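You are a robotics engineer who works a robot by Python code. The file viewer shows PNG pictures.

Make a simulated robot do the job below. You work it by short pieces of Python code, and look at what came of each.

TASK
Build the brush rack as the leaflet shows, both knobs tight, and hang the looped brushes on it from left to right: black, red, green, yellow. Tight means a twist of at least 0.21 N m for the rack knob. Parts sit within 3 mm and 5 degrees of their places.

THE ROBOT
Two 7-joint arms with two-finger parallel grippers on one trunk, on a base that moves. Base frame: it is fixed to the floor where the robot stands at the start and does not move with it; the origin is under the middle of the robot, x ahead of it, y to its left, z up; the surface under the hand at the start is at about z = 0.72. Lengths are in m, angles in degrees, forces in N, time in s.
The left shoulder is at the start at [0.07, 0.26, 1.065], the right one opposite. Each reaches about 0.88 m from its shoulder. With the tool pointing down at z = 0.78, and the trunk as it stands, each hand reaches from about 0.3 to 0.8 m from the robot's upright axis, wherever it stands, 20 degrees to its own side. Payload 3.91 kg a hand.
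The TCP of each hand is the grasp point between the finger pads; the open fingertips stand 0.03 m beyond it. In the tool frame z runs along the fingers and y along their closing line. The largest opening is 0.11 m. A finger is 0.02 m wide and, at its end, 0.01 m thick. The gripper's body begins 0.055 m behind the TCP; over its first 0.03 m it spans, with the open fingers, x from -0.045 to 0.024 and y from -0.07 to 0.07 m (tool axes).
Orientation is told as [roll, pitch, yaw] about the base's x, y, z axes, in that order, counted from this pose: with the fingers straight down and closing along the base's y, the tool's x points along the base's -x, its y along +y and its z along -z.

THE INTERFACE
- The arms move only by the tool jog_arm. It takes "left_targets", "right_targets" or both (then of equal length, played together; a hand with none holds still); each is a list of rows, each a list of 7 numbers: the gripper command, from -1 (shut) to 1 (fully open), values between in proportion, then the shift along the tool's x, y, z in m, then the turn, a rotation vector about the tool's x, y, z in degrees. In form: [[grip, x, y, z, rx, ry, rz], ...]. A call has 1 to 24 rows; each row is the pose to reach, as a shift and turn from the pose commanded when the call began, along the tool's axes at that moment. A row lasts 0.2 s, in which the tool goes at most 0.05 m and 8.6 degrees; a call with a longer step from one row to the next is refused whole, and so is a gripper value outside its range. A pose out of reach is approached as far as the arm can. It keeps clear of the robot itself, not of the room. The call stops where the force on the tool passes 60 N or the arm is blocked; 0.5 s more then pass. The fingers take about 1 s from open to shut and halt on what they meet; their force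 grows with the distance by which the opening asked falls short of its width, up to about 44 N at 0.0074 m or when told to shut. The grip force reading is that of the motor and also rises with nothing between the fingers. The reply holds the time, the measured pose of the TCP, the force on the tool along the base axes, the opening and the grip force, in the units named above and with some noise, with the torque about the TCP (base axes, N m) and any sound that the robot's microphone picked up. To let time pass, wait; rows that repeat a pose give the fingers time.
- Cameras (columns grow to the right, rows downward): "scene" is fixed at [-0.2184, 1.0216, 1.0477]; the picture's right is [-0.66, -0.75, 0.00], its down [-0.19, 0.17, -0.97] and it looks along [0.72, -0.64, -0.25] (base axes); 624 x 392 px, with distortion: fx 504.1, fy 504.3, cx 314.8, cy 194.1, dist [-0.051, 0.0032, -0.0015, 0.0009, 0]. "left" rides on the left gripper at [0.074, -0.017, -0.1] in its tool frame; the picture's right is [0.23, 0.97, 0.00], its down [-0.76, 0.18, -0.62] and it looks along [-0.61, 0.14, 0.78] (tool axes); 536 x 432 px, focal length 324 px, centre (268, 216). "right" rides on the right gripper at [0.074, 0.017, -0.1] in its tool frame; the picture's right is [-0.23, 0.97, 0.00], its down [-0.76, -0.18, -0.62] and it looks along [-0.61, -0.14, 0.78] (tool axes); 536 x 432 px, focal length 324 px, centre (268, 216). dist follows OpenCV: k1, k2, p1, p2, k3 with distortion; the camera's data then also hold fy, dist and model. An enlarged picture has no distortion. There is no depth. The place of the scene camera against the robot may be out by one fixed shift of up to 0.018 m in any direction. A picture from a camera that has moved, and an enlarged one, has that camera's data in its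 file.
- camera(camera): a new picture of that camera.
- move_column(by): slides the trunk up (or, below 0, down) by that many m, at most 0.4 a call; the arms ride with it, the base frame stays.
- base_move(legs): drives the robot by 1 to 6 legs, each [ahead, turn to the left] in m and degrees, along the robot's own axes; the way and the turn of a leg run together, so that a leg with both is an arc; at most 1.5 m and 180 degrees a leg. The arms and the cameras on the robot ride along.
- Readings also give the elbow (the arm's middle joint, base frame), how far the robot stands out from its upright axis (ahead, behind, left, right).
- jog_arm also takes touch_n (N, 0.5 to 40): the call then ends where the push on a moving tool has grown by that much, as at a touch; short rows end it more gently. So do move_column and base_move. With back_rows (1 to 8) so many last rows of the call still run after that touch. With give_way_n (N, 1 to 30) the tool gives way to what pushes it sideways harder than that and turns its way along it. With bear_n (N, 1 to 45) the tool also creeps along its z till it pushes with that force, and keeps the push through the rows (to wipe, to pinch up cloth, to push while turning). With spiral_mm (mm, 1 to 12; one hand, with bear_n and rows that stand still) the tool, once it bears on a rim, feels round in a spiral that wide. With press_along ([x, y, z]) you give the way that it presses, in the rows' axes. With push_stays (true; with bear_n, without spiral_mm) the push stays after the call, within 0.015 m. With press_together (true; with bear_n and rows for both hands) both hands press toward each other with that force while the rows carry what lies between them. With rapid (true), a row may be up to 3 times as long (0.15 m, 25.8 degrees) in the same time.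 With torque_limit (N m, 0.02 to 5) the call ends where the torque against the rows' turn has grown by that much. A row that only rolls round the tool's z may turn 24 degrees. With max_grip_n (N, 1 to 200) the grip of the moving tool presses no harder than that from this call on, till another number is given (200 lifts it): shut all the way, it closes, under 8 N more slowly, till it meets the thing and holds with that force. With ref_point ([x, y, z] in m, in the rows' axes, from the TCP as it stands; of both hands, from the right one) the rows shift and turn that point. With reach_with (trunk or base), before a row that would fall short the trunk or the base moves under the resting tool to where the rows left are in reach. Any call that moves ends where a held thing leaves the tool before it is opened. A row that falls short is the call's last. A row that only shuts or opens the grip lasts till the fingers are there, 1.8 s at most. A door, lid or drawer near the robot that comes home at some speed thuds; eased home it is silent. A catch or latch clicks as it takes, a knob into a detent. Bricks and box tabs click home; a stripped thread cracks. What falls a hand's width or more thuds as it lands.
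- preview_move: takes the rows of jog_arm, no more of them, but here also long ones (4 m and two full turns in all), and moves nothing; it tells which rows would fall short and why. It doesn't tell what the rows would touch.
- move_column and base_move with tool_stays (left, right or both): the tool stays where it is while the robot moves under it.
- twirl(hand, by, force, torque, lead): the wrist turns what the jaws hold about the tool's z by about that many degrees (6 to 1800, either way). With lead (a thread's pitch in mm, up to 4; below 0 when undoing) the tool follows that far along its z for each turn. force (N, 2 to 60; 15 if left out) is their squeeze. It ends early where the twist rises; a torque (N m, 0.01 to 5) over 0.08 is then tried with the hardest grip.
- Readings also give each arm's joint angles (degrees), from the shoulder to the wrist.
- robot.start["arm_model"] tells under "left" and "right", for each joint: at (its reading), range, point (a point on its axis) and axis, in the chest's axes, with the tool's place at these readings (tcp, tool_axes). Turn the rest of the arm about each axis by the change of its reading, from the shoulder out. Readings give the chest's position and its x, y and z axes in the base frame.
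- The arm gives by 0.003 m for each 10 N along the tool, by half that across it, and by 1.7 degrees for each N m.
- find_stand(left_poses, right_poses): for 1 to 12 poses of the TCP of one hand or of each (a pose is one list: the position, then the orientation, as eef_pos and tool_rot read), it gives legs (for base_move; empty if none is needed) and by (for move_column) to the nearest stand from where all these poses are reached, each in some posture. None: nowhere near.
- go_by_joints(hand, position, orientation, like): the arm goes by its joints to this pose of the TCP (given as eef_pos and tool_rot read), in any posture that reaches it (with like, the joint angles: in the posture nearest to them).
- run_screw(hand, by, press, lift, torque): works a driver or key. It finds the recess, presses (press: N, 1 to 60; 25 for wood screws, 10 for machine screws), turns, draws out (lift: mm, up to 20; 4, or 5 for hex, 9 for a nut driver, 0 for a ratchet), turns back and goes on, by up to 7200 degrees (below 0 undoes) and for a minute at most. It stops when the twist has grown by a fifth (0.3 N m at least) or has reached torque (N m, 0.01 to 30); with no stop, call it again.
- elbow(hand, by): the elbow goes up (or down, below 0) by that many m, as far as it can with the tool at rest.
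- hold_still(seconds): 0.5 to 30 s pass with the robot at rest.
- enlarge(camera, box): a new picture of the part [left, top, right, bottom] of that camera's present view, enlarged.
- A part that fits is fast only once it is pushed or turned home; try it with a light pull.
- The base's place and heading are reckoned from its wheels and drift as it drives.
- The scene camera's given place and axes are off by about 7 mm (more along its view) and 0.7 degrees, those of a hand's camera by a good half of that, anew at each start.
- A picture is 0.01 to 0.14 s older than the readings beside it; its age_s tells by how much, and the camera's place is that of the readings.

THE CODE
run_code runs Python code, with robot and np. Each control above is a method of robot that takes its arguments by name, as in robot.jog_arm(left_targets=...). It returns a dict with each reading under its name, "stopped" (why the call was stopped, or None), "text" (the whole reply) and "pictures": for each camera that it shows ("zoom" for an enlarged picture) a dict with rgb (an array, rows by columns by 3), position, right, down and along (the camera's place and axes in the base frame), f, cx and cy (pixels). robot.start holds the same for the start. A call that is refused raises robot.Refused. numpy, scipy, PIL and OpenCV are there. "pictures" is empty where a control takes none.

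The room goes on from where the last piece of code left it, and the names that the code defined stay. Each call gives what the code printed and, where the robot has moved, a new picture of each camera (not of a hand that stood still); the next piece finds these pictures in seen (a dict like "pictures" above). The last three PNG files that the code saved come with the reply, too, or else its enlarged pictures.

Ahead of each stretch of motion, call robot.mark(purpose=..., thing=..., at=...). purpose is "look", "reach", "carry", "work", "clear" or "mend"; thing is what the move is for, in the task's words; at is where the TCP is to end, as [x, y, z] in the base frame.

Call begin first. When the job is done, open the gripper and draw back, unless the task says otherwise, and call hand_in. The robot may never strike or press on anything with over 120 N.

Request:
begin()

```text
The code runs in /workdir/runs/start0.
clock: 0.0
left_eef_pos: [0.4156, 0.4786, 0.9729]
left_tool_rot: [0.1, 0.0, 0.0]
left_contact_force: [0.8, -0.3, 0.1]
left_wrist_torque: [0.0, -0.03, -0.04]
left_finger_gap: 0.11
left_grasp_force: 0.1
left_joint angles: [-19.4, 130.5, 17.1, 113.9, -66.3, 31.1, 133.8]
left_elbow: [0.1823, 0.5426, 1.2923]
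right_eef_pos: [0.4574, 0.0104, 1.0493]
right_tool_rot: [0.0, 0.1, 0.1]
right_contact_force: [-0.2, 0.2, 0.2]
right_wrist_torque: [-0.02, 0.0, -0.04]
right_finger_gap: 0.1103
right_grasp_force: 0.1
right_joint angles: [139.1, -2.6, -112.4, 92.7, -61.9, 47.8, -172.4]
right_elbow: [0.3276, -0.2134, 1.3461]
trunk travel left (down, up): [-0.575, 0.365]
robot x, y, heading: [-0.0002, 0.0004, 0.1]
stands out: [0.504, 0.284, 0.626, 0.323]
chest position: [-0.0007, 0.0002, 1.0656]
chest axes: [[1.0, 0.0, -0.0001], [0.0, 1.0, -0.0002], [0.0001, 0.0002, 1.0]]
at 0 s; pictures: scene, right, left
```

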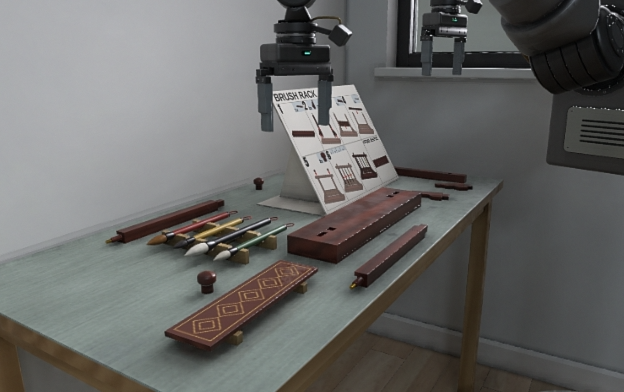

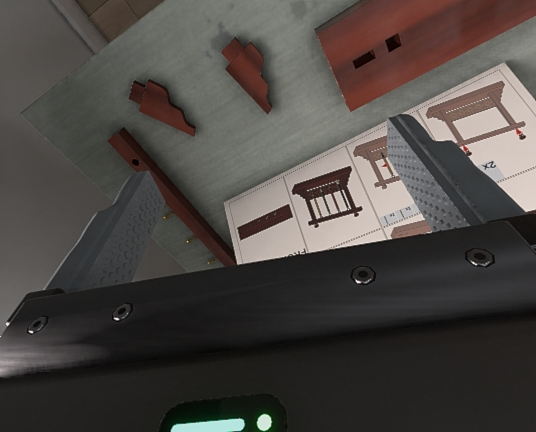

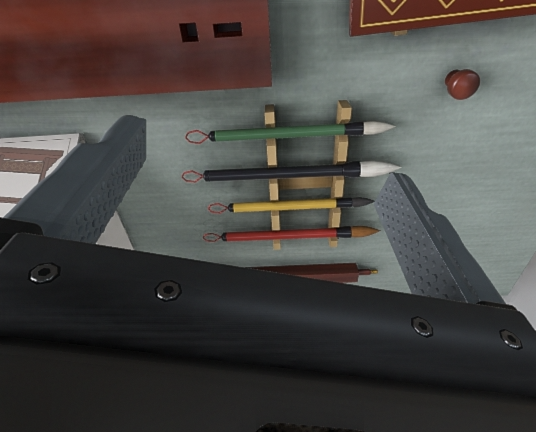

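```python
import numpy as np, json
from PIL import Image
print(robot.start.keys())
print({k:v for k,v in robot.start.items() if k not in('pictures','text')})
for c,p in robot.start['pictures'].items():
    print(c,{k:v for k,v in p.items() if k!='rgb'})
r=robot.enlarge(camera='scene',box=[265,75,405,220])
print(r['text'])
print({k:v for k,v in r['pictures']['zoom'].items() if k!='rgb'}, r['pictures']['zoom']['rgb'].shape)
```

```text
dict_keys(['stopped', 'text', 'clock', 'left_eef_pos', 'left_tool_rot', 'left_contact_force', 'left_wrist_torque', 'left_finger_gap', 'left_grasp_force', 'left_joint angles', 'left_elbow', 'right_eef_pos', 'right_tool_rot', 'right_contact_force', 'right_wrist_torque', 'right_finger_gap', 'right_grasp_force', 'right_joint angles', 'right_elbow', 'trunk travel left (down, up)', 'robot x, y, heading', 'stands out', 'chest position', 'chest axes', 'pictures', 'arm_model'])
{'stopped': None, 'clock': 0.0, 'left_eef_pos': [0.4156, 0.4786, 0.9729], 'left_tool_rot': [0.1, 0.0, 0.0], 'left_contact_force': [0.8, -0.3, 0.1], 'left_wrist_torque': [0.0, -0.03, -0.04], 'left_finger_gap': 0.11, 'left_grasp_force': 0.1, 'left_joint angles': [-19.4, 130.5, 17.1, 113.9, -66.3, 31.1, 133.8], 'left_elbow': [0.1823, 0.5426, 1.2923], 'right_eef_pos': [0.4574, 0.0104, 1.0493], 'right_tool_rot': [0.0, 0.1, 0.1], 'right_contact_force': [-0.2, 0.2, 0.2], 'right_wrist_torque': [-0.02, 0.0, -0.04], 'right_finger_gap': 0.1103, 'right_grasp_force': 0.1, 'right_joint angles': [139.1, -2.6, -112.4, 92.7, -61.9, 47.8, -172.4], 'right_elbow': [0.3276, -0.2134, 1.3461], 'trunk travel left (down, up)': [-0.575, 0.365], 'robot x, y, heading': [-0.0002, 0.0004, 0.1], 'stands out': [0.504, 0.284, 0.626, 0.323], 'chest position': [-0.0007, 0.0002, 1.0656], 'chest axes': [[1.0, 0.0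, -0.0001], [0.0, 1.0, -0.0002], [0.0001, 0.0002, 1.0]], 'arm_model': {'left': {'at': [-19.4, 130.48, 17.14, 113.88, -66.25, 31.13, 133.79], 'range': [[-66.0, 170.0], [-23.0, 147.0], [-147.0, 147.0], [2.0, 144.0], [-84.0, 84.0], [-115.0, 115.0], [-172.0, 172.0]], 'point': [[0.0698, 0.1875, 0.0001], [0.0698, 0.2599, 0.0001], [0.0943, 0.3462, 0.0697], [0.1816, 0.5418, 0.2286], [0.3868, 0.4489, 0.1647], [0.4146, 0.4779, 0.0983], [0.4146, 0.4779, 0.0433]], 'axis': [[0.0, -1.0, -0.0002], [0.9433, 0.0001, -0.3319], [-0.2155, -0.7605, -0.6125], [0.0366, 0.6205, -0.7834], [-0.592, -0.6181, -0.5172], [-0.7222, 0.6917, 0.0001], [-0.0002, -0.0003, 1.0]], 'slides': [False, False, False, False, False, False, False], 'tcp': [0.4146, 0.4779, -0.0917], 'tool_axes': [[-1.0, -0.0005, -0.0002], [-0.0005, 1.0, 0.0003], [0.0002, 0.0003, -1.0]]}, 'right': {'at': [139.08, -2.59, -112.4, 92.7, -61.89, 47.79, -172.42], 'range': [[-66.0, 170.0], [-23.0, 147.0], [-147.0, 147.0], [2.0, 144.0], [-84.0, 84.0], [-115.0, 115.0], [-172.0, 172.0]], 'point': [[0.0698, -0.188, 0.0], [0.0698, -0.2604, 0.0], [0.1441, -0.2553, 0.0857], [0.3255, -0.2147, 0.277], [0.3994, 0.0016, 0.2266], [0.4563, 0.0092, 0.1745], [0.4564, 0.0092, 0.1195]], 'axis': [[0.0, -1.0, -0.0002], [0.7557, 0.0001, -0.6549], [0.6543, 0.0449, 0.7549], [-0.7099, 0.3805, 0.5926], [0.6658, 0.0885, 0.7408], [-0.1321, 0.9912, 0.0003], [0.0002, 0.0004, -1.0]], 'slides': [False, False, False, False, False, False, False], 'tcp': [0.4564, 0.0093, -0.0155], 'tool_axes': [[-1.0, -0.0002, -0.0002], [-0.0002, 1.0, 0.0004], [0.0002, 0.0004, -1.0]]}}}
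scene {'position': array([-0.2184,  1.0216,  1.0477]), 'right': array([-0.6635, -0.7481,  0.    ]), 'down': array([-0.1869,  0.1657, -0.9683]), 'along': array([ 0.7244, -0.6425, -0.2498]), 'f': 504.1, 'cx': 314.8, 'cy': 194.1, 'fy': 504.3, 'dist': array([-0.051 ,  0.0032, -0.0015,  0.0009,  0.    ]), 'model': 'radial', 'age_s': 0.111}
right {'position': array([0.3837, 0.0265, 1.1496]), 'right': array([0.2269, 0.9739, 0.0018]), 'down': array([ 0.761 , -0.1785,  0.6237]), 'along': array([ 0.6078, -0.1402, -0.7816]), 'f': 323.8, 'cx': 268.0, 'cy': 216.0, 'age_s': 0.139}
left {'position': array([0.3418, 0.4614, 1.0727]), 'right': array([-2.303e-01,  9.731e-01, -3.000e-04]), 'down': array([0.7616, 0.1805, 0.6224]), 'along': array([ 0.6058,  0.1431, -0.7826]), 'f': 323.8, 'cx': 268.0, 'cy': 216.0, 'age_s': 0.135}
2.67 times; it has an f, cx and cy of its own
{'position': array([-0.2184,  1.0216,  1.0477]), 'right': array([-0.6635, -0.7481,  0.    ]), 'down': array([-0.1869,  0.1657, -0.9683]), 'along': array([ 0.7244, -0.6425, -0.2498]), 'f': 1346.9, 'cx': 257.9, 'cy': 318.9, 'age_s': 0.111} (388, 624, 3)
at 0 s; pictures: 002_zoom.png
```

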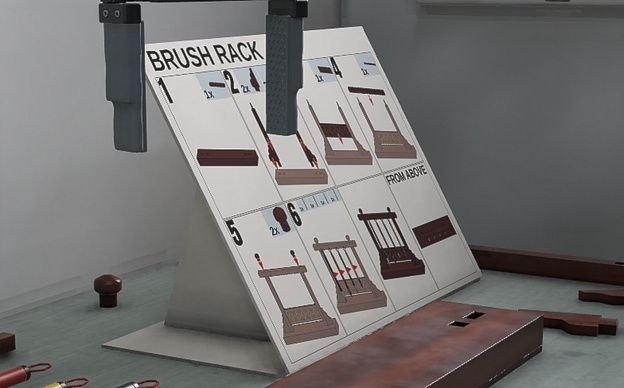

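```python
import cv2
def zoom(cam,box,name=None):
    r=robot.enlarge(camera=cam,box=box)
    p=r['pictures']['zoom']
    if name: Image.fromarray(p['rgb']).save(name)
    return p
z1=zoom('scene',[272,88,372,152],'a.png')
z2=zoom('scene',[295,140,400,212],'b.png')
z3=zoom('right',[220,60,536,250],'c.png')
```

```text
at 0 s; pictures: a.png, b.png, c.png
```

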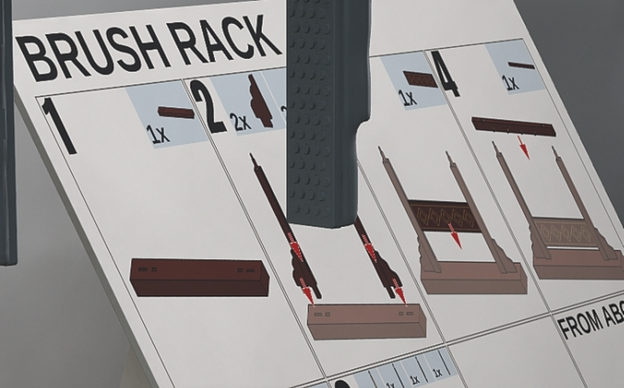

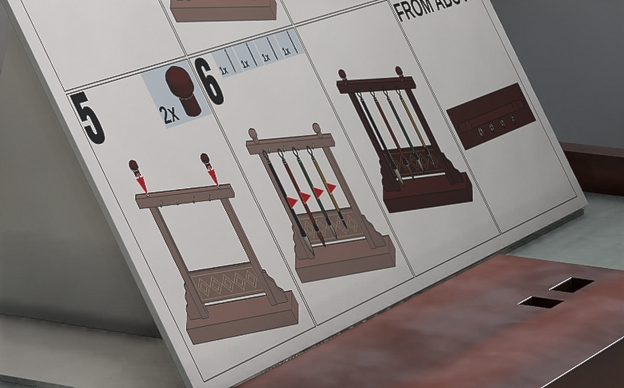

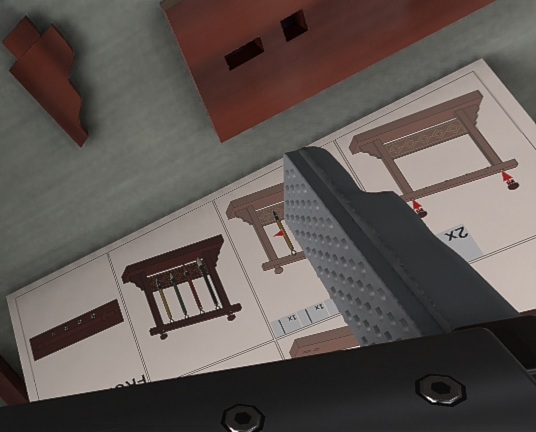

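```python
z1=zoom('scene',[300,100,372,150],'a.png')
z2=zoom('right',[230,155,370,250],'b.png')
z3=zoom('right',[410,70,536,190],'c.png')
```

```text
at 0 s; pictures: a.png, b.png, c.png
```

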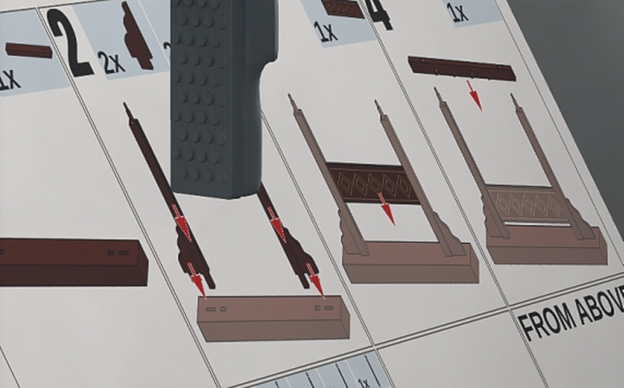

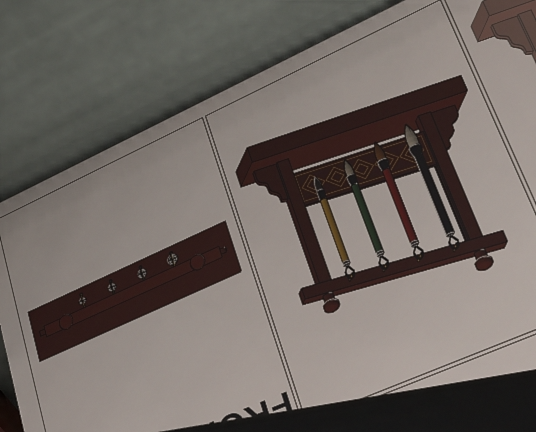

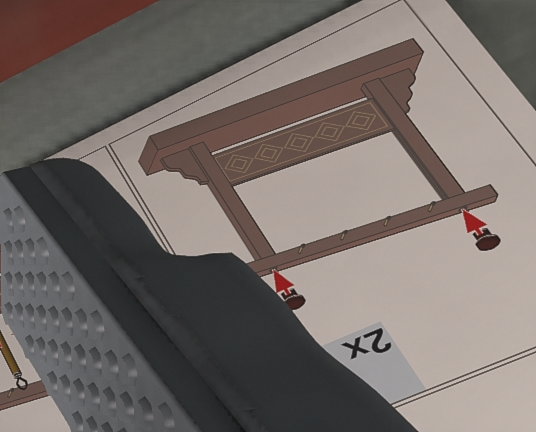

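```python
z1=zoom('scene',[95,180,295,290],'a.png')
z2=zoom('scene',[275,180,445,300],'b.png')
z3=zoom('scene',[150,245,335,360],'c.png')
```

```text
at 0 s; pictures: a.png, b.png, c.png
```

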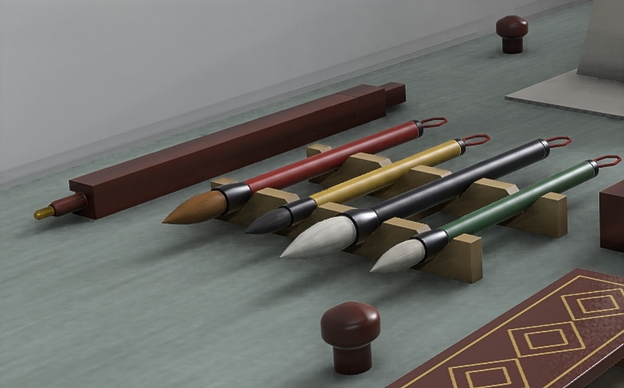

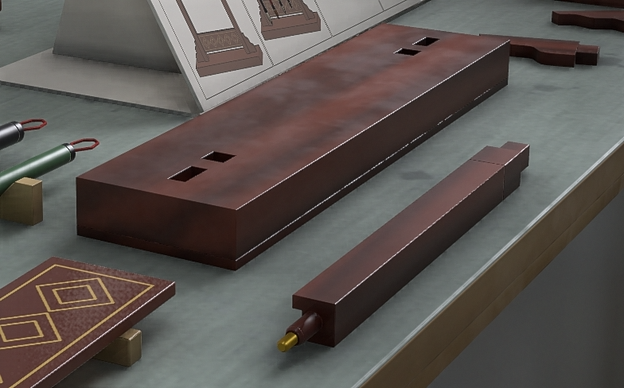

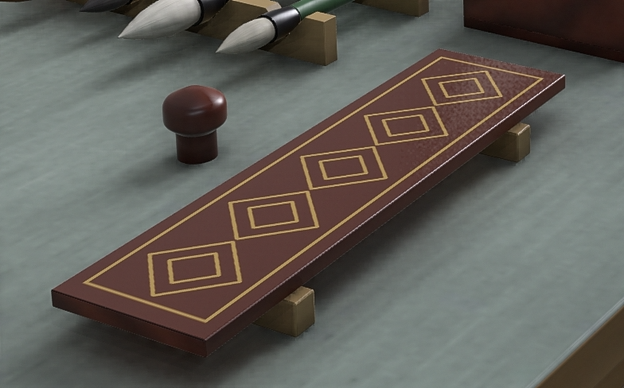

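```python
z1=zoom('right',[100,20,300,150],'a.png')
z2=zoom('right',[95,115,255,275],'b.png')
z3=zoom('scene',[380,150,490,215],'c.png')
```

```text
at 0 s; pictures: a.png, b.png, c.png
```

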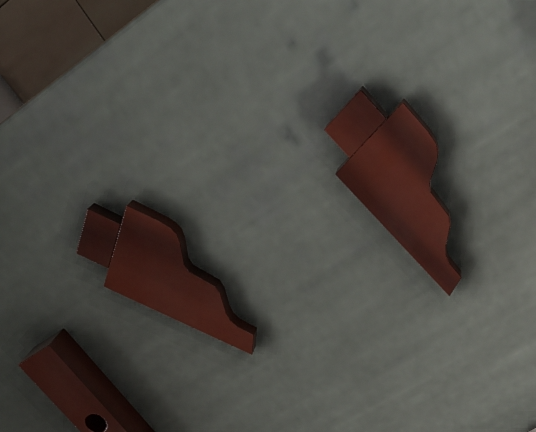

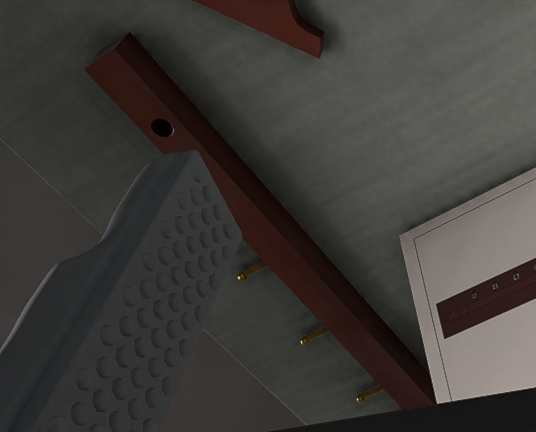

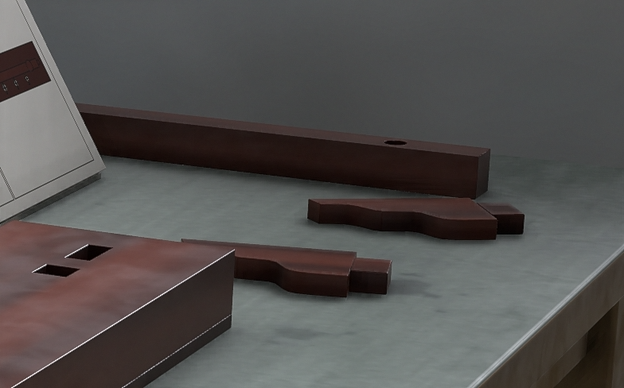

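```python
from scipy.spatial.transform import Rotation as Rot
from scipy.optimize import least_squares
np.set_printoptions(precision=4,suppress=True,linewidth=150)
def K(p): return p['f'],p.get('fy',p['f']),p['cx'],p['cy']
def camR(p):
    R=np.array([p['right'],p['down'],p['along']],float).T
    U,S,Vt=np.linalg.svd(R); return U@Vt
def ray(p,u,v):
    fx,fy,cx,cy=K(p)
    if 'dist' in p:
        q=cv2.undistortPoints(np.array([[[u,v]]],float),np.array([[fx,0,cx],[0,fy,cy],[0,0,1]]),np.array(p['dist']))[0,0]
    else: q=((u-cx)/fx,(v-cy)/fy)
    d=camR(p)@np.array([q[0],q[1],1.]); return np.array(p['position'],float),d/np.linalg.norm(d)
def onz(p,u,v,z):
    o,d=ray(p,u,v); return o+d*(z-o[2])/d[2]
def onplane(p,u,v,p0,n):
    o,d=ray(p,u,v); n=np.array(n,float); return o+d*((np.array(p0)-o)@n)/(d@n)
def proj(p,X):
    X=np.asarray(X,float); fx,fy,cx,cy=K(p)
    c=(X-np.array(p['position']))@camR(p)
    x=c[...,0]/c[...,2]; y=c[...,1]/c[...,2]
    if 'dist' in p:
        k1,k2,p1,p2,k3=p['dist']; r2=x*x+y*y; g=1+k1*r2+k2*r2**2+k3*r2**3
        x,y=x*g+2*p1*x*y+p2*(r2+2*x*x), y*g+p1*(r2+2*y*y)+2*p2*x*y
    return np.stack([fx*x+cx,fy*y+cy],-1)
def tri(obs):
    A=np.zeros((3,3));b=np.zeros(3)
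    rs=[ray(*o) for o in obs]
    for o,d in rs:
        M=np.eye(3)-np.outer(d,d);A+=M;b+=M@o
    X=np.linalg.solve(A,b)
    return X,[float(np.linalg.norm(np.cross(X-o,d))) for o,d in rs]
def ortho(p,z,x0,x1,y0,y1,res=0.001,grid=0.05):
    xs=np.arange(x1,x0,-res); ys=np.arange(y1,y0,-res)
    Y,X=np.meshgrid(ys,xs)
    uv=proj(p,np.stack([X,Y,np.full_like(X,z)],-1)).astype(np.float32)
    im=cv2.remap(p['rgb'],uv[...,0],uv[...,1],cv2.INTER_CUBIC).copy()
    if grid:
        for gx in np.arange(np.ceil(x0/grid)*grid,x1,grid):
            r=int(round((x1-gx)/res)); cv2.line(im,(0,r),(12,r),(0,255,255),1); cv2.putText(im,'%.2f'%gx,(14,r+4),0,0.35,(0,255,255),1)
            for gy in np.arange(np.ceil(y0/grid)*grid,y1,grid):
                c=int(round((y1-gy)/res)); cv2.circle(im,(c,r),1,(0,255,255),-1)
        for gy in np.arange(np.ceil(y0/grid)*grid,y1,grid):
            c=int(round((y1-gy)/res)); cv2.putText(im,'%.2f'%gy,(c-14,12),0,0.35,(0,255,255),1)
    return im
def save(im,n): Image.fromarray(im).save(n)
S0=robot.start['pictures']
save(ortho(S0['scene'],0.73,0.15,0.85,-0.5,0.85,0.0012),'a.png')
save(ortho(S0['left'],0.73,0.15,0.85,-0.5,0.85,0.0012),'b.png')
save(ortho(S0['right'],0.73,0.15,0.85,-0.5,0.85,0.0012),'c.png')
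```

```text
at 0 s; pictures: a.png, b.png, c.png
```

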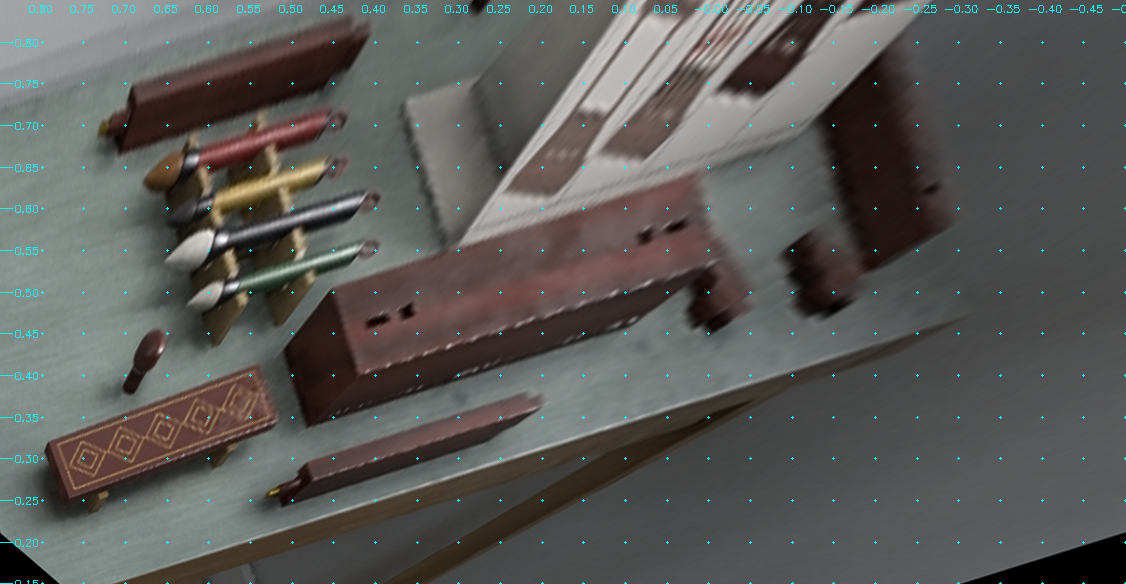

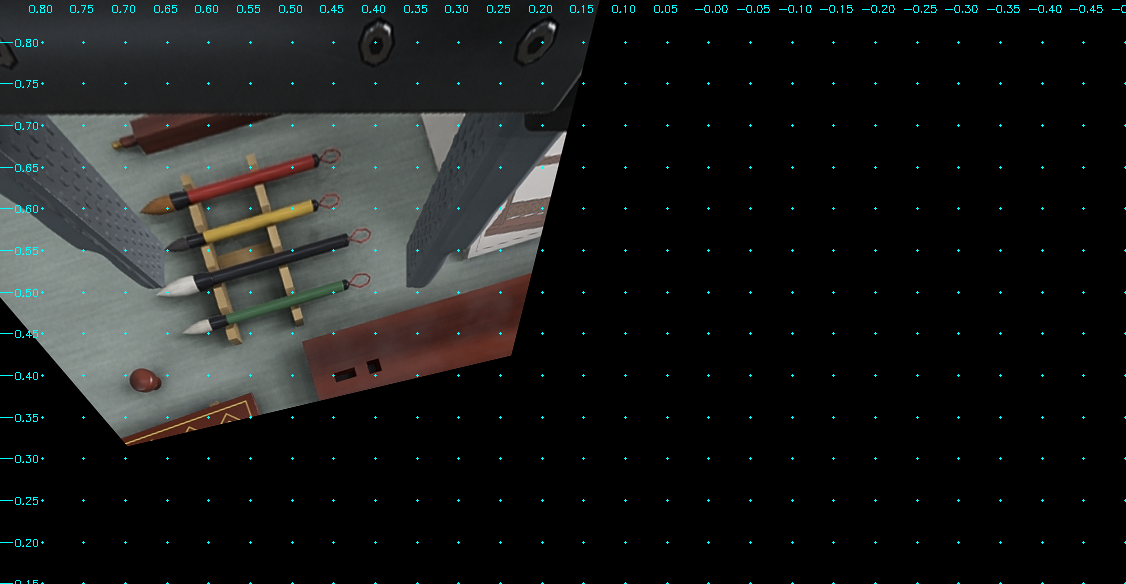

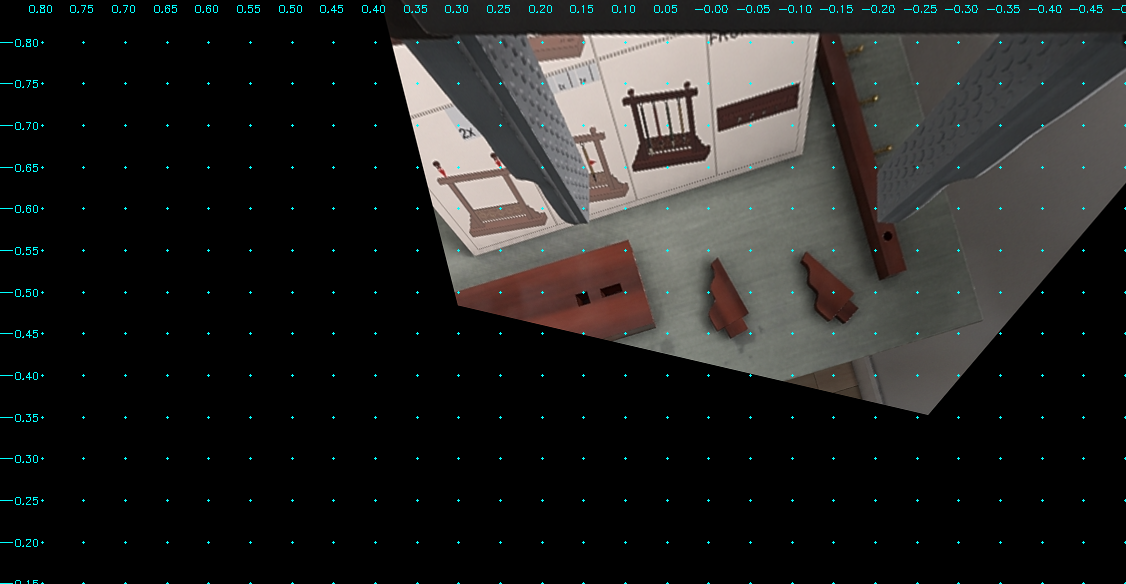

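```python
import time
def mosaic(cam,k=4,box=None):
    base=robot.camera(camera=cam)['pictures'][cam]
    H,W=base['rgb'].shape[:2]
    if box is None: box=[0,0,W,H]
    tw,th=W/k,H/k
    f=base['f']*k
    out=np.zeros((int((box[3]-box[1])*k),int((box[2]-box[0])*k),3),np.uint8)
    P=dict(position=base['position'],right=base['right'],down=base['down'],along=base['along'],f=f,cx=(base['cx']-box[0])*k,cy=(base['cy']-box[1])*k)
    nx=int(np.ceil((box[2]-box[0])/(tw*0.9)-1e-6)); ny=int(np.ceil((box[3]-box[1])/(th*0.9)-1e-6))
    xs=np.linspace(box[0],max(box[0],box[2]-tw),nx); ys=np.linspace(box[1],max(box[1],box[3]-th),ny)
    ps=[]
    for x in xs:
        for y in ys:
            x=min(x,W-tw);y=min(y,H-th)
            z=robot.enlarge(camera=cam,box=[int(x),int(y),int(x+tw),int(y+th)])['pictures']['zoom']
            s=f/z['f']
            M=np.array([[s,0,P['cx']-s*z['cx']],[0,s,P['cy']-s*z['cy']]])
            w=cv2.warpAffine(z['rgb'],M,out.shape[1::-1],flags=cv2.INTER_CUBIC,borderMode=cv2.BORDER_REPLICATE)
            m=cv2.warpAffine(np.ones(z['rgb'].shape[:2],np.uint8),M,out.shape[1::-1],flags=cv2.INTER_NEAREST)>0
            out[m]=w[m]; ps.append(z)
    for key in('position','right','down','along'): P[key]=np.mean([z[key] for z in ps],0)
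    P['rgb']=out; P['cam']=cam
    return P
t=time.time()
MS0=mosaic('scene',5,[90,70,510,370]); print(time.time()-t)
ML0=mosaic('left',4,[0,0,536,300]); MR0=mosaic('right',4,[0,0,536,290]); print(time.time()-t)
save(MS0['rgb'],'a.png');save(ML0['rgb'],'b.png');save(MR0['rgb'],'c.png')
```

```text
13.383116245269775
31.690425634384155
at 0 s; pictures: none, as the robot has not moved
```

View /workdir/runs/start0/a.png

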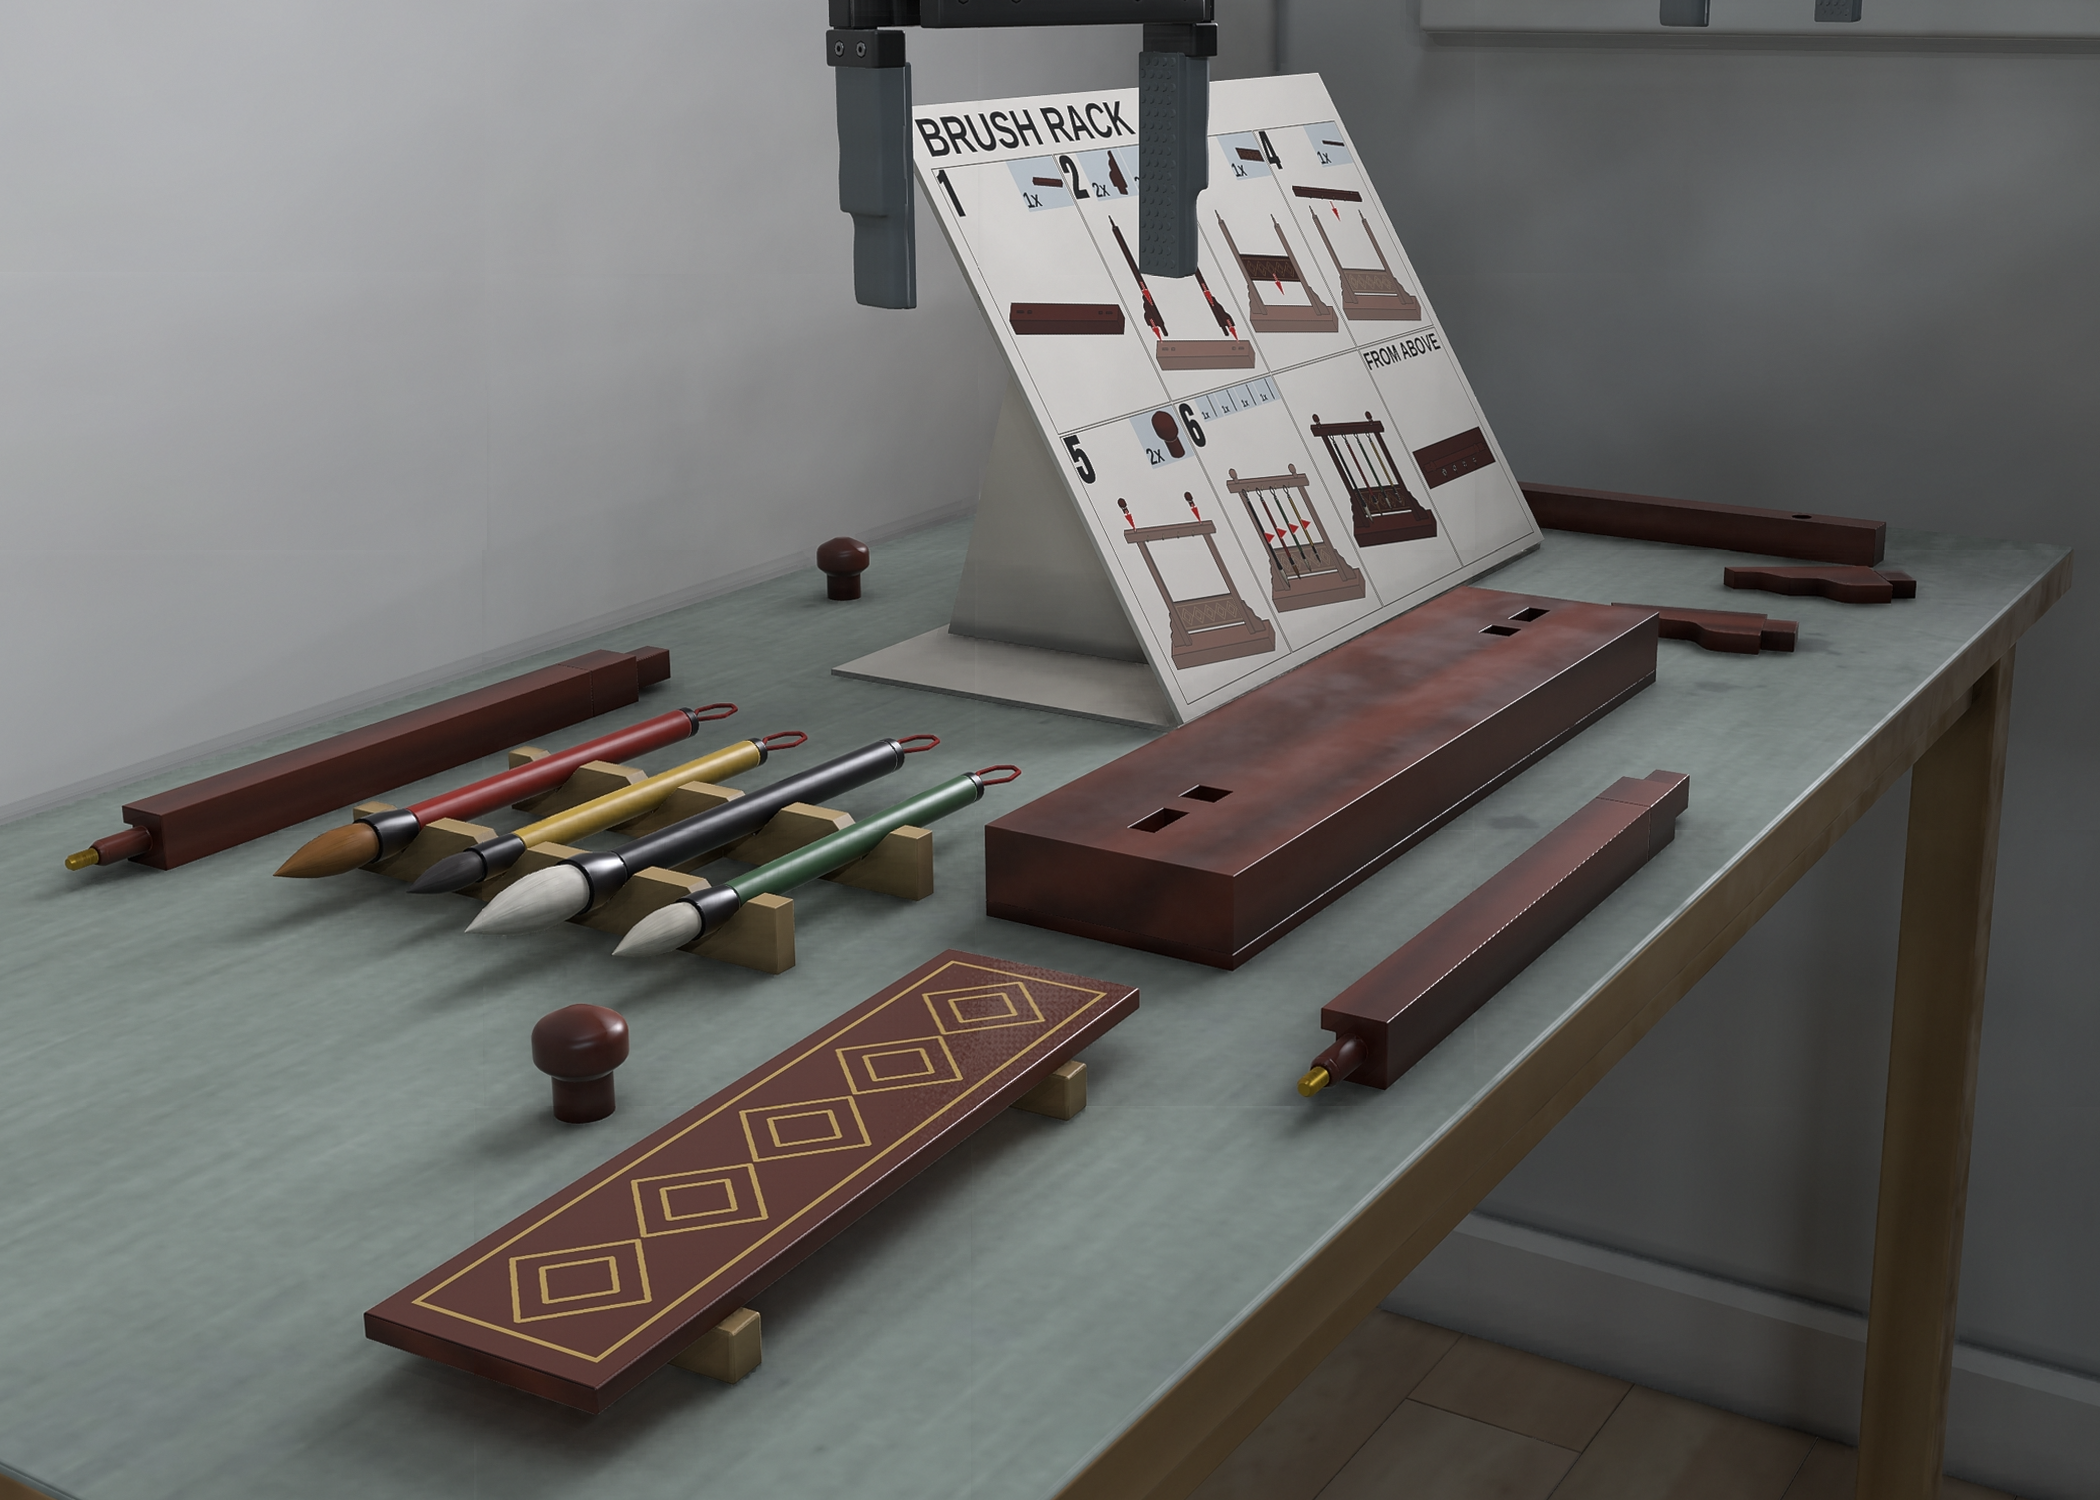

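View /workdir/runs/start0/b.png

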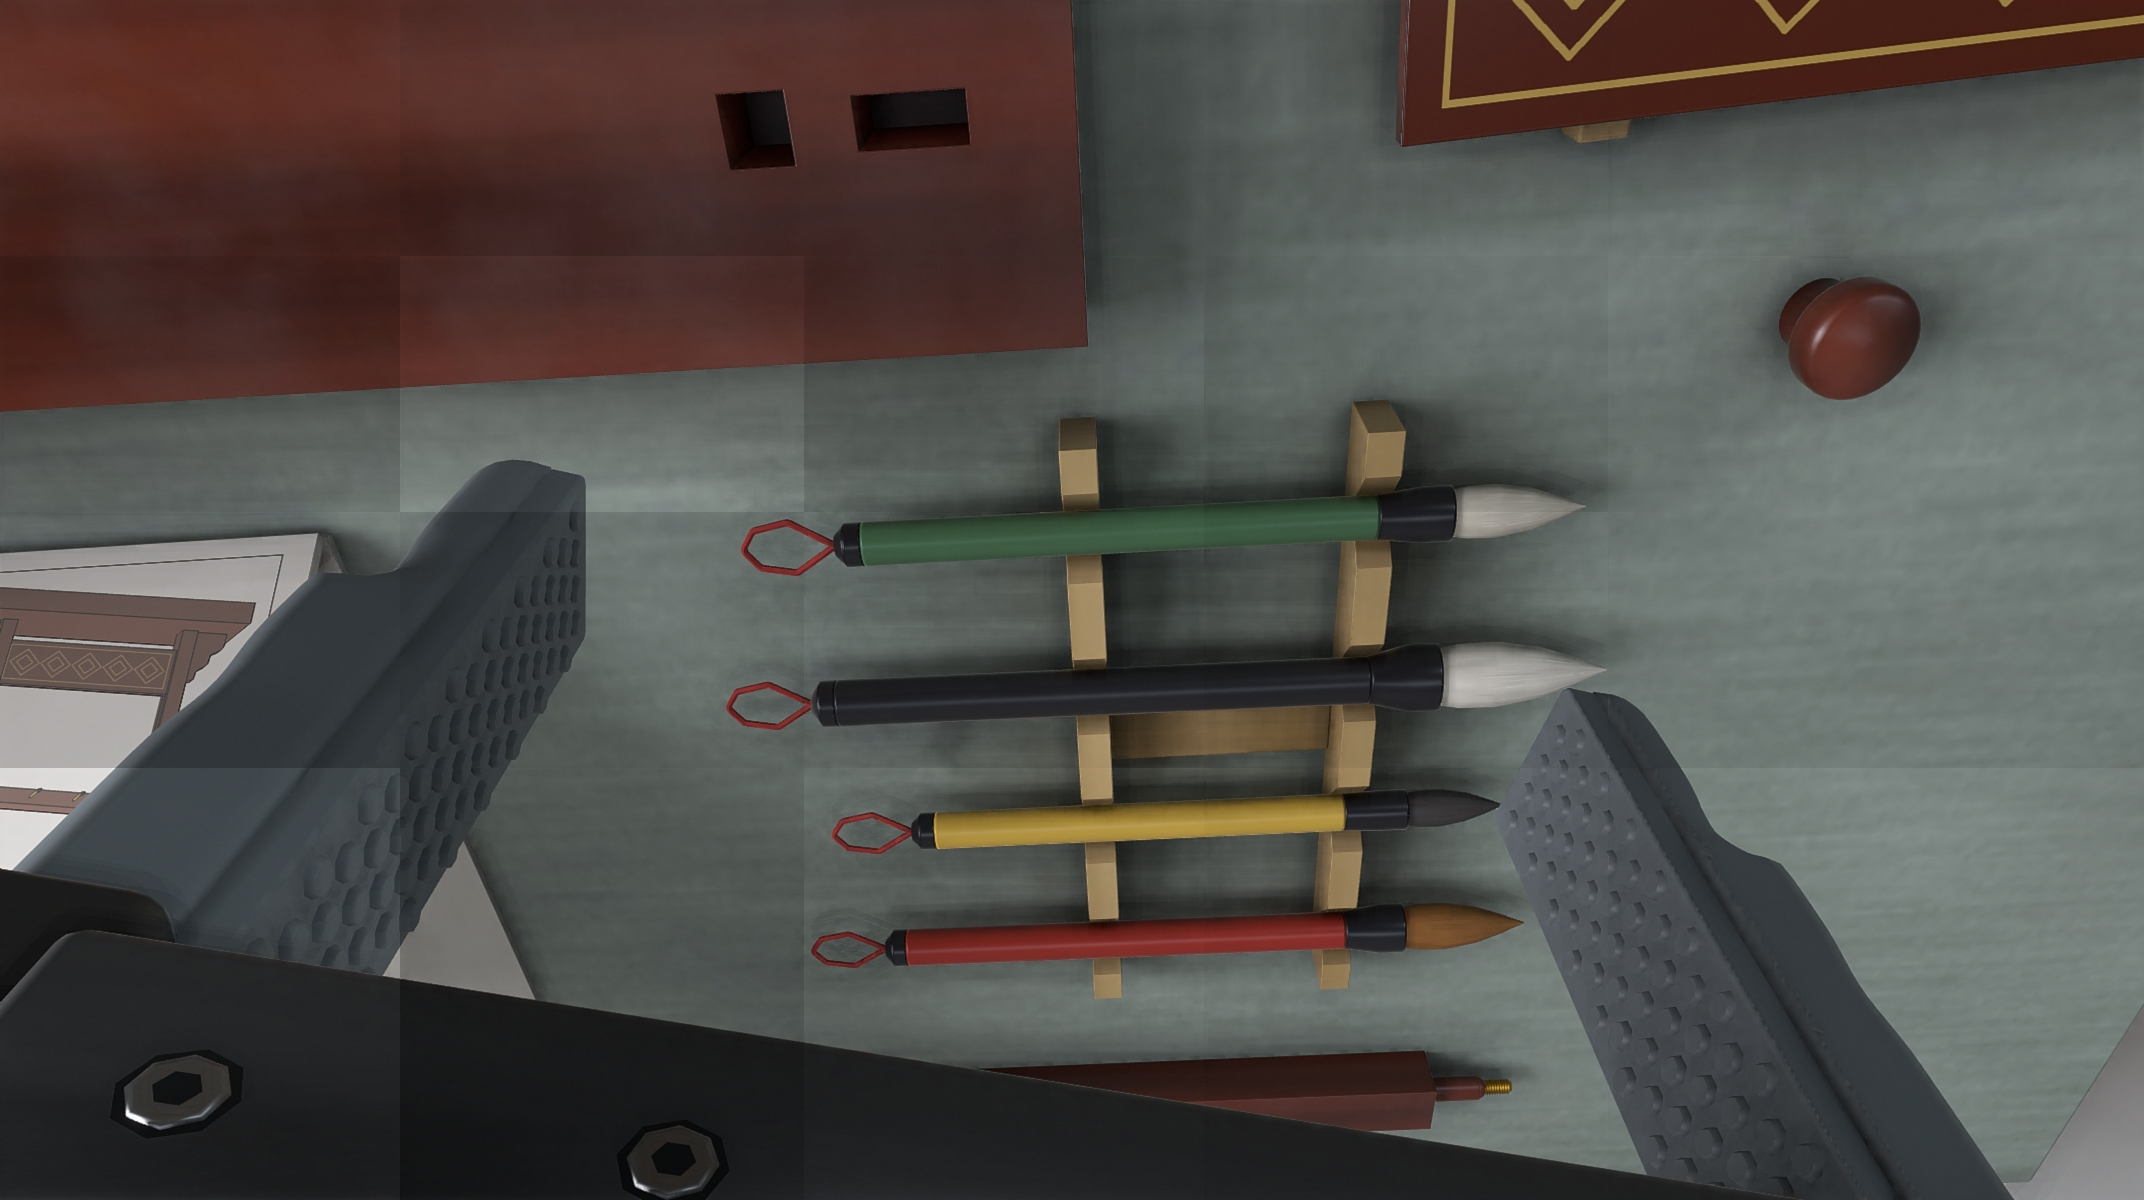

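View /workdir/runs/start0/c.png

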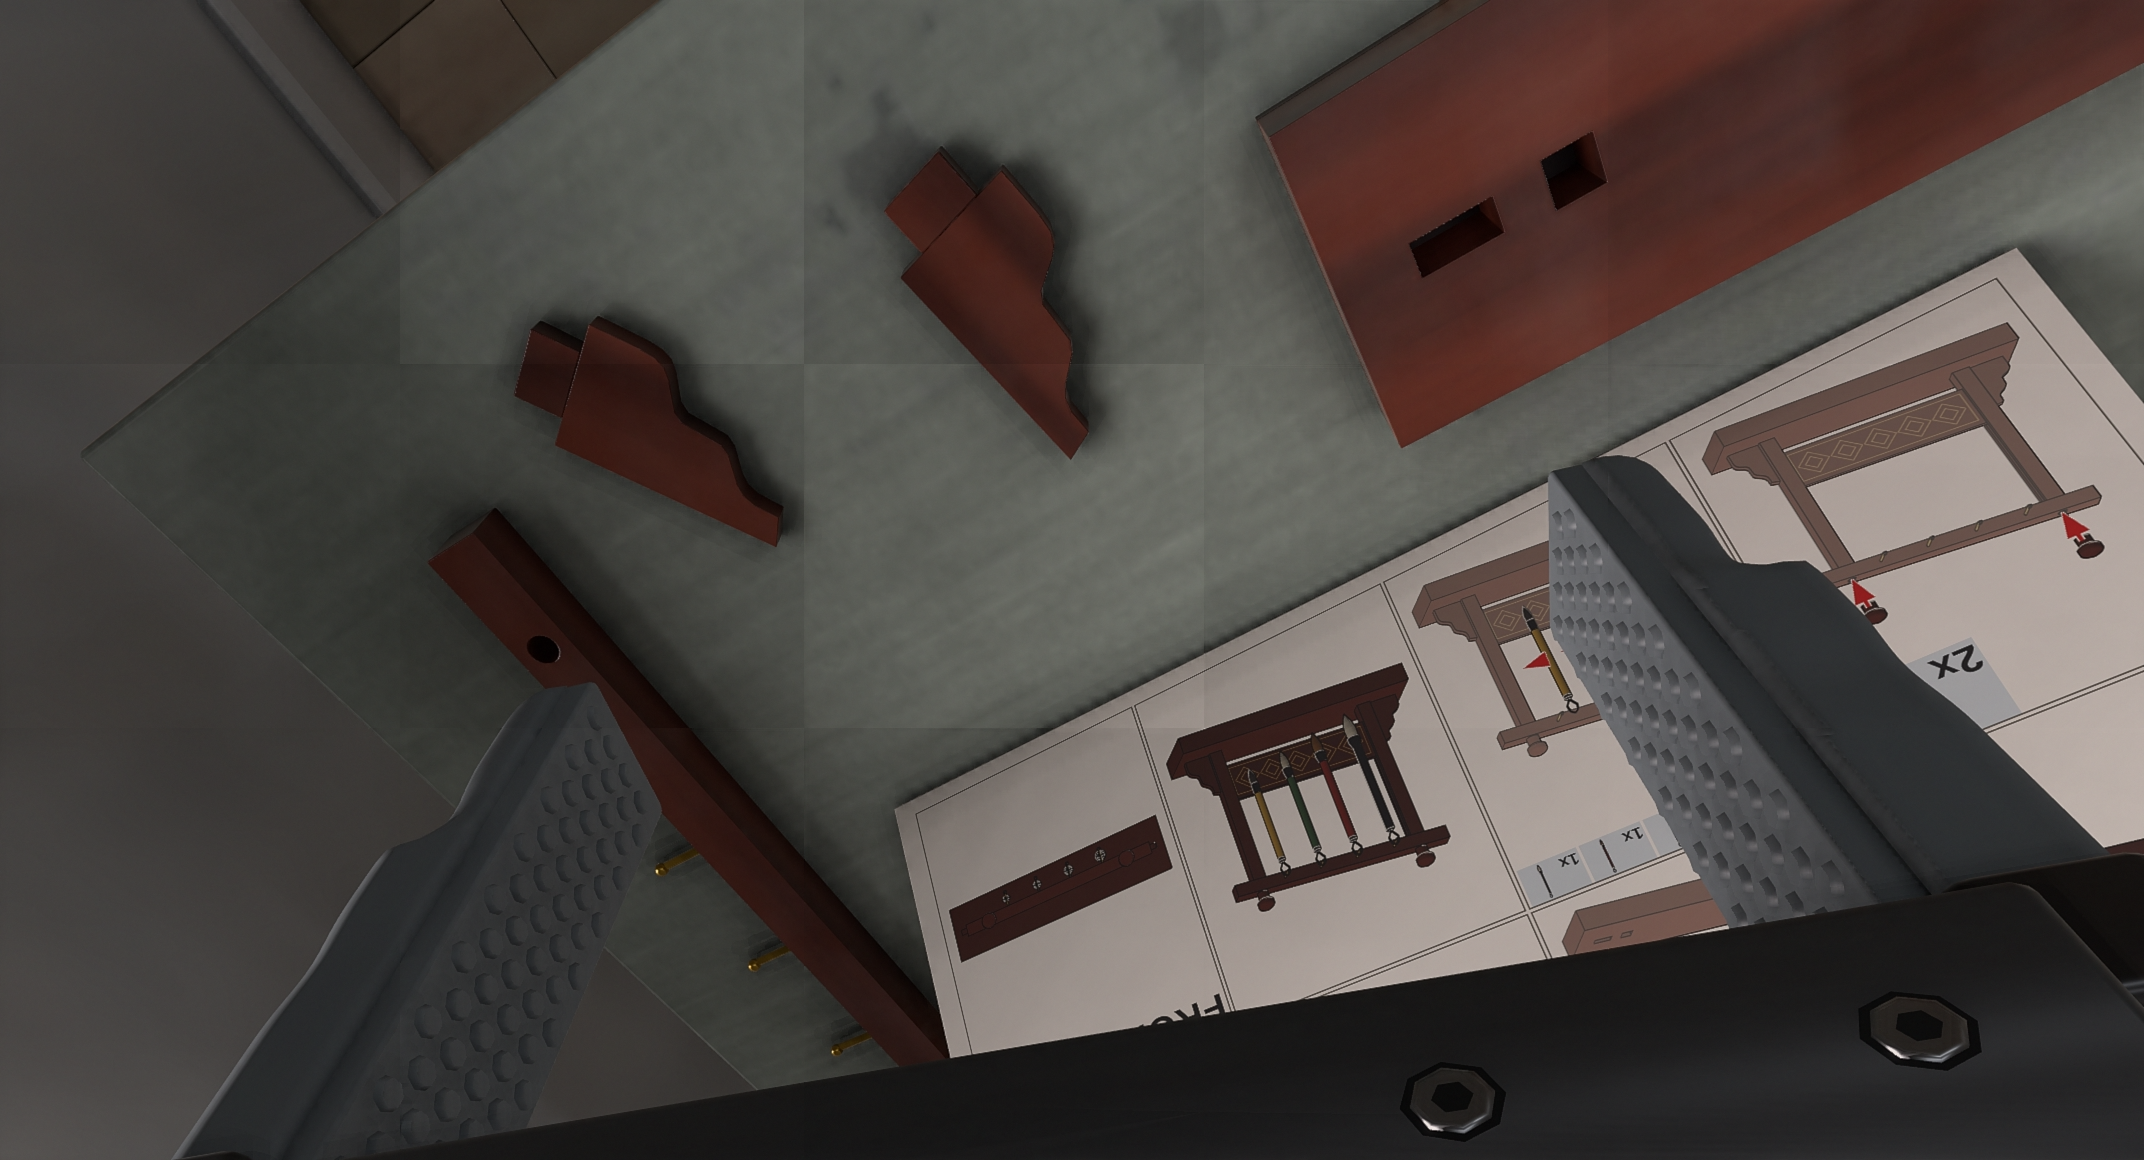

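```python
def crop(P,pts,r=30,s=5,name='a.png',cols=5,gain=1.0):
    tiles=[]
    for i,(u,v) in enumerate(pts):
        M=np.array([[s,0,(r-u)*s],[0,s,(r-v)*s]],float)
        t=cv2.warpAffine(P['rgb'],M,(2*r*s,2*r*s),flags=cv2.INTER_CUBIC)
        t=(255*(t/255.)**(1/gain)).astype(np.uint8).copy()
        c=r*s
        for a,b in(((c-14,c),(c-4,c)),((c+4,c),(c+14,c)),((c,c-14),(c,c-4)),((c,c+4),(c,c+14))): cv2.line(t,a,b,(0,255,0),1)
        cv2.putText(t,'%d:%.0f,%.0f'%(i,u,v),(3,12),0,0.4,(255,255,0),1); cv2.rectangle(t,(0,0),(2*c-1,2*c-1),(255,255,255),1)
        tiles.append(t)
    while len(tiles)%cols: tiles.append(np.zeros_like(tiles[0]))
    save(np.vstack([np.hstack(tiles[i:i+cols]) for i in range(0,len(tiles),cols)]),name)
sc=dict(FL=(986,826),NL=(1233,877),NR=(1658,612),FR=(1463,587),FLb=(987,916),NLb=(1232,970),NRb=(1656,682),
 lbFL=(1127,826),lbNL=(1153,832),lbNR=(1187,812),lbFR=(1162,808),lpFL=(1179,796),lpNL=(1213,802),lpNR=(1234,790),lpFR=(1200,785),
 rpFL=(1478,632),rpNL=(1505,636),rpNR=(1519,628),rpFR=(1492,625),rbFL=(1508,619),rbNL=(1530,621),rbNR=(1552,610),rbFR=(1531,607))
lc=dict(FL=(1087,346),lpNR=(715,94),lpNL=(783,89),lpFL=(796,166),lpFR=(730,170),lbNR=(850,95),lbNL=(966,87),lbFL=(970,145),lbFR=(858,152))
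rc=dict(NR=(1270,136),FR=(1402,447),NRb=(1256,118),rbNR=(1409,243),rbNL=(1493,197),rbFL=(1504,232),rbFR=(1422,278),rpNR=(1540,161),rpNL=(1592,132),rpFL=(1607,181),rpFR=(1557,210))
for k in sc:
    o=[(MS0,*sc[k])]
    if k in lc:o.append((ML0,*lc[k]))
    if k in rc:o.append((MR0,*rc[k]))
    if len(o)>1: X,e=tri(o); print(k,X,np.round(e,4))
crop(MS0,list(sc.values()),r=16,s=5,name='a.png',cols=6,gain=1.5)
crop(ML0,list(lc.values()),r=16,s=5,name='b.png',cols=6,gain=1.5)
crop(MR0,list(rc.values()),r=16,s=5,name='c.png',cols=6,gain=1.5)
```

```text
FL [0.4401 0.4926 0.7531] [0.0079 0.0079]
NR [0.4659 0.0692 0.7544] [0.0084 0.0084]
FR [0.5616 0.0983 0.7522] [0.0083 0.0083]
NRb [0.4661 0.0687 0.7205] [0.0076 0.0076]
lbFL [0.404  0.4576 0.7556] [0.008 0.008]
lbNL [0.3934 0.4548 0.7557] [0.008 0.008]
lbNR [0.4006 0.4314 0.7562] [0.0083 0.0083]
lbFR [0.411  0.4342 0.7555] [0.0081 0.0081]
lpFL [0.4165 0.4212 0.7559] [0.0078 0.0078]
lpNL [0.4025 0.4173 0.7565] [0.008 0.008]
lpNR [0.4064 0.4034 0.7573] [0.0077 0.0077]
lpFR [0.4205 0.4072 0.7562] [0.0077 0.0077]
rpFL [0.4987 0.1595 0.7525] [0.0087 0.0087]
rpNL [0.4857 0.1554 0.7526] [0.0091 0.0091]
rpNR [0.4894 0.1413 0.7533] [0.009 0.009]
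rpFR [0.5027 0.1456 0.7529] [0.0084 0.0084]
rbFL [0.5052 0.131  0.7528] [0.0085 0.0085]
rbNL [0.4949 0.1279 0.7536] [0.0082 0.0082]
rbNR [0.5015 0.1041 0.7537] [0.0081 0.0081]
rbFR [0.5118 0.1071 0.7536] [0.008 0.008]
at 0 s; pictures: a.png, b.png, c.png
```

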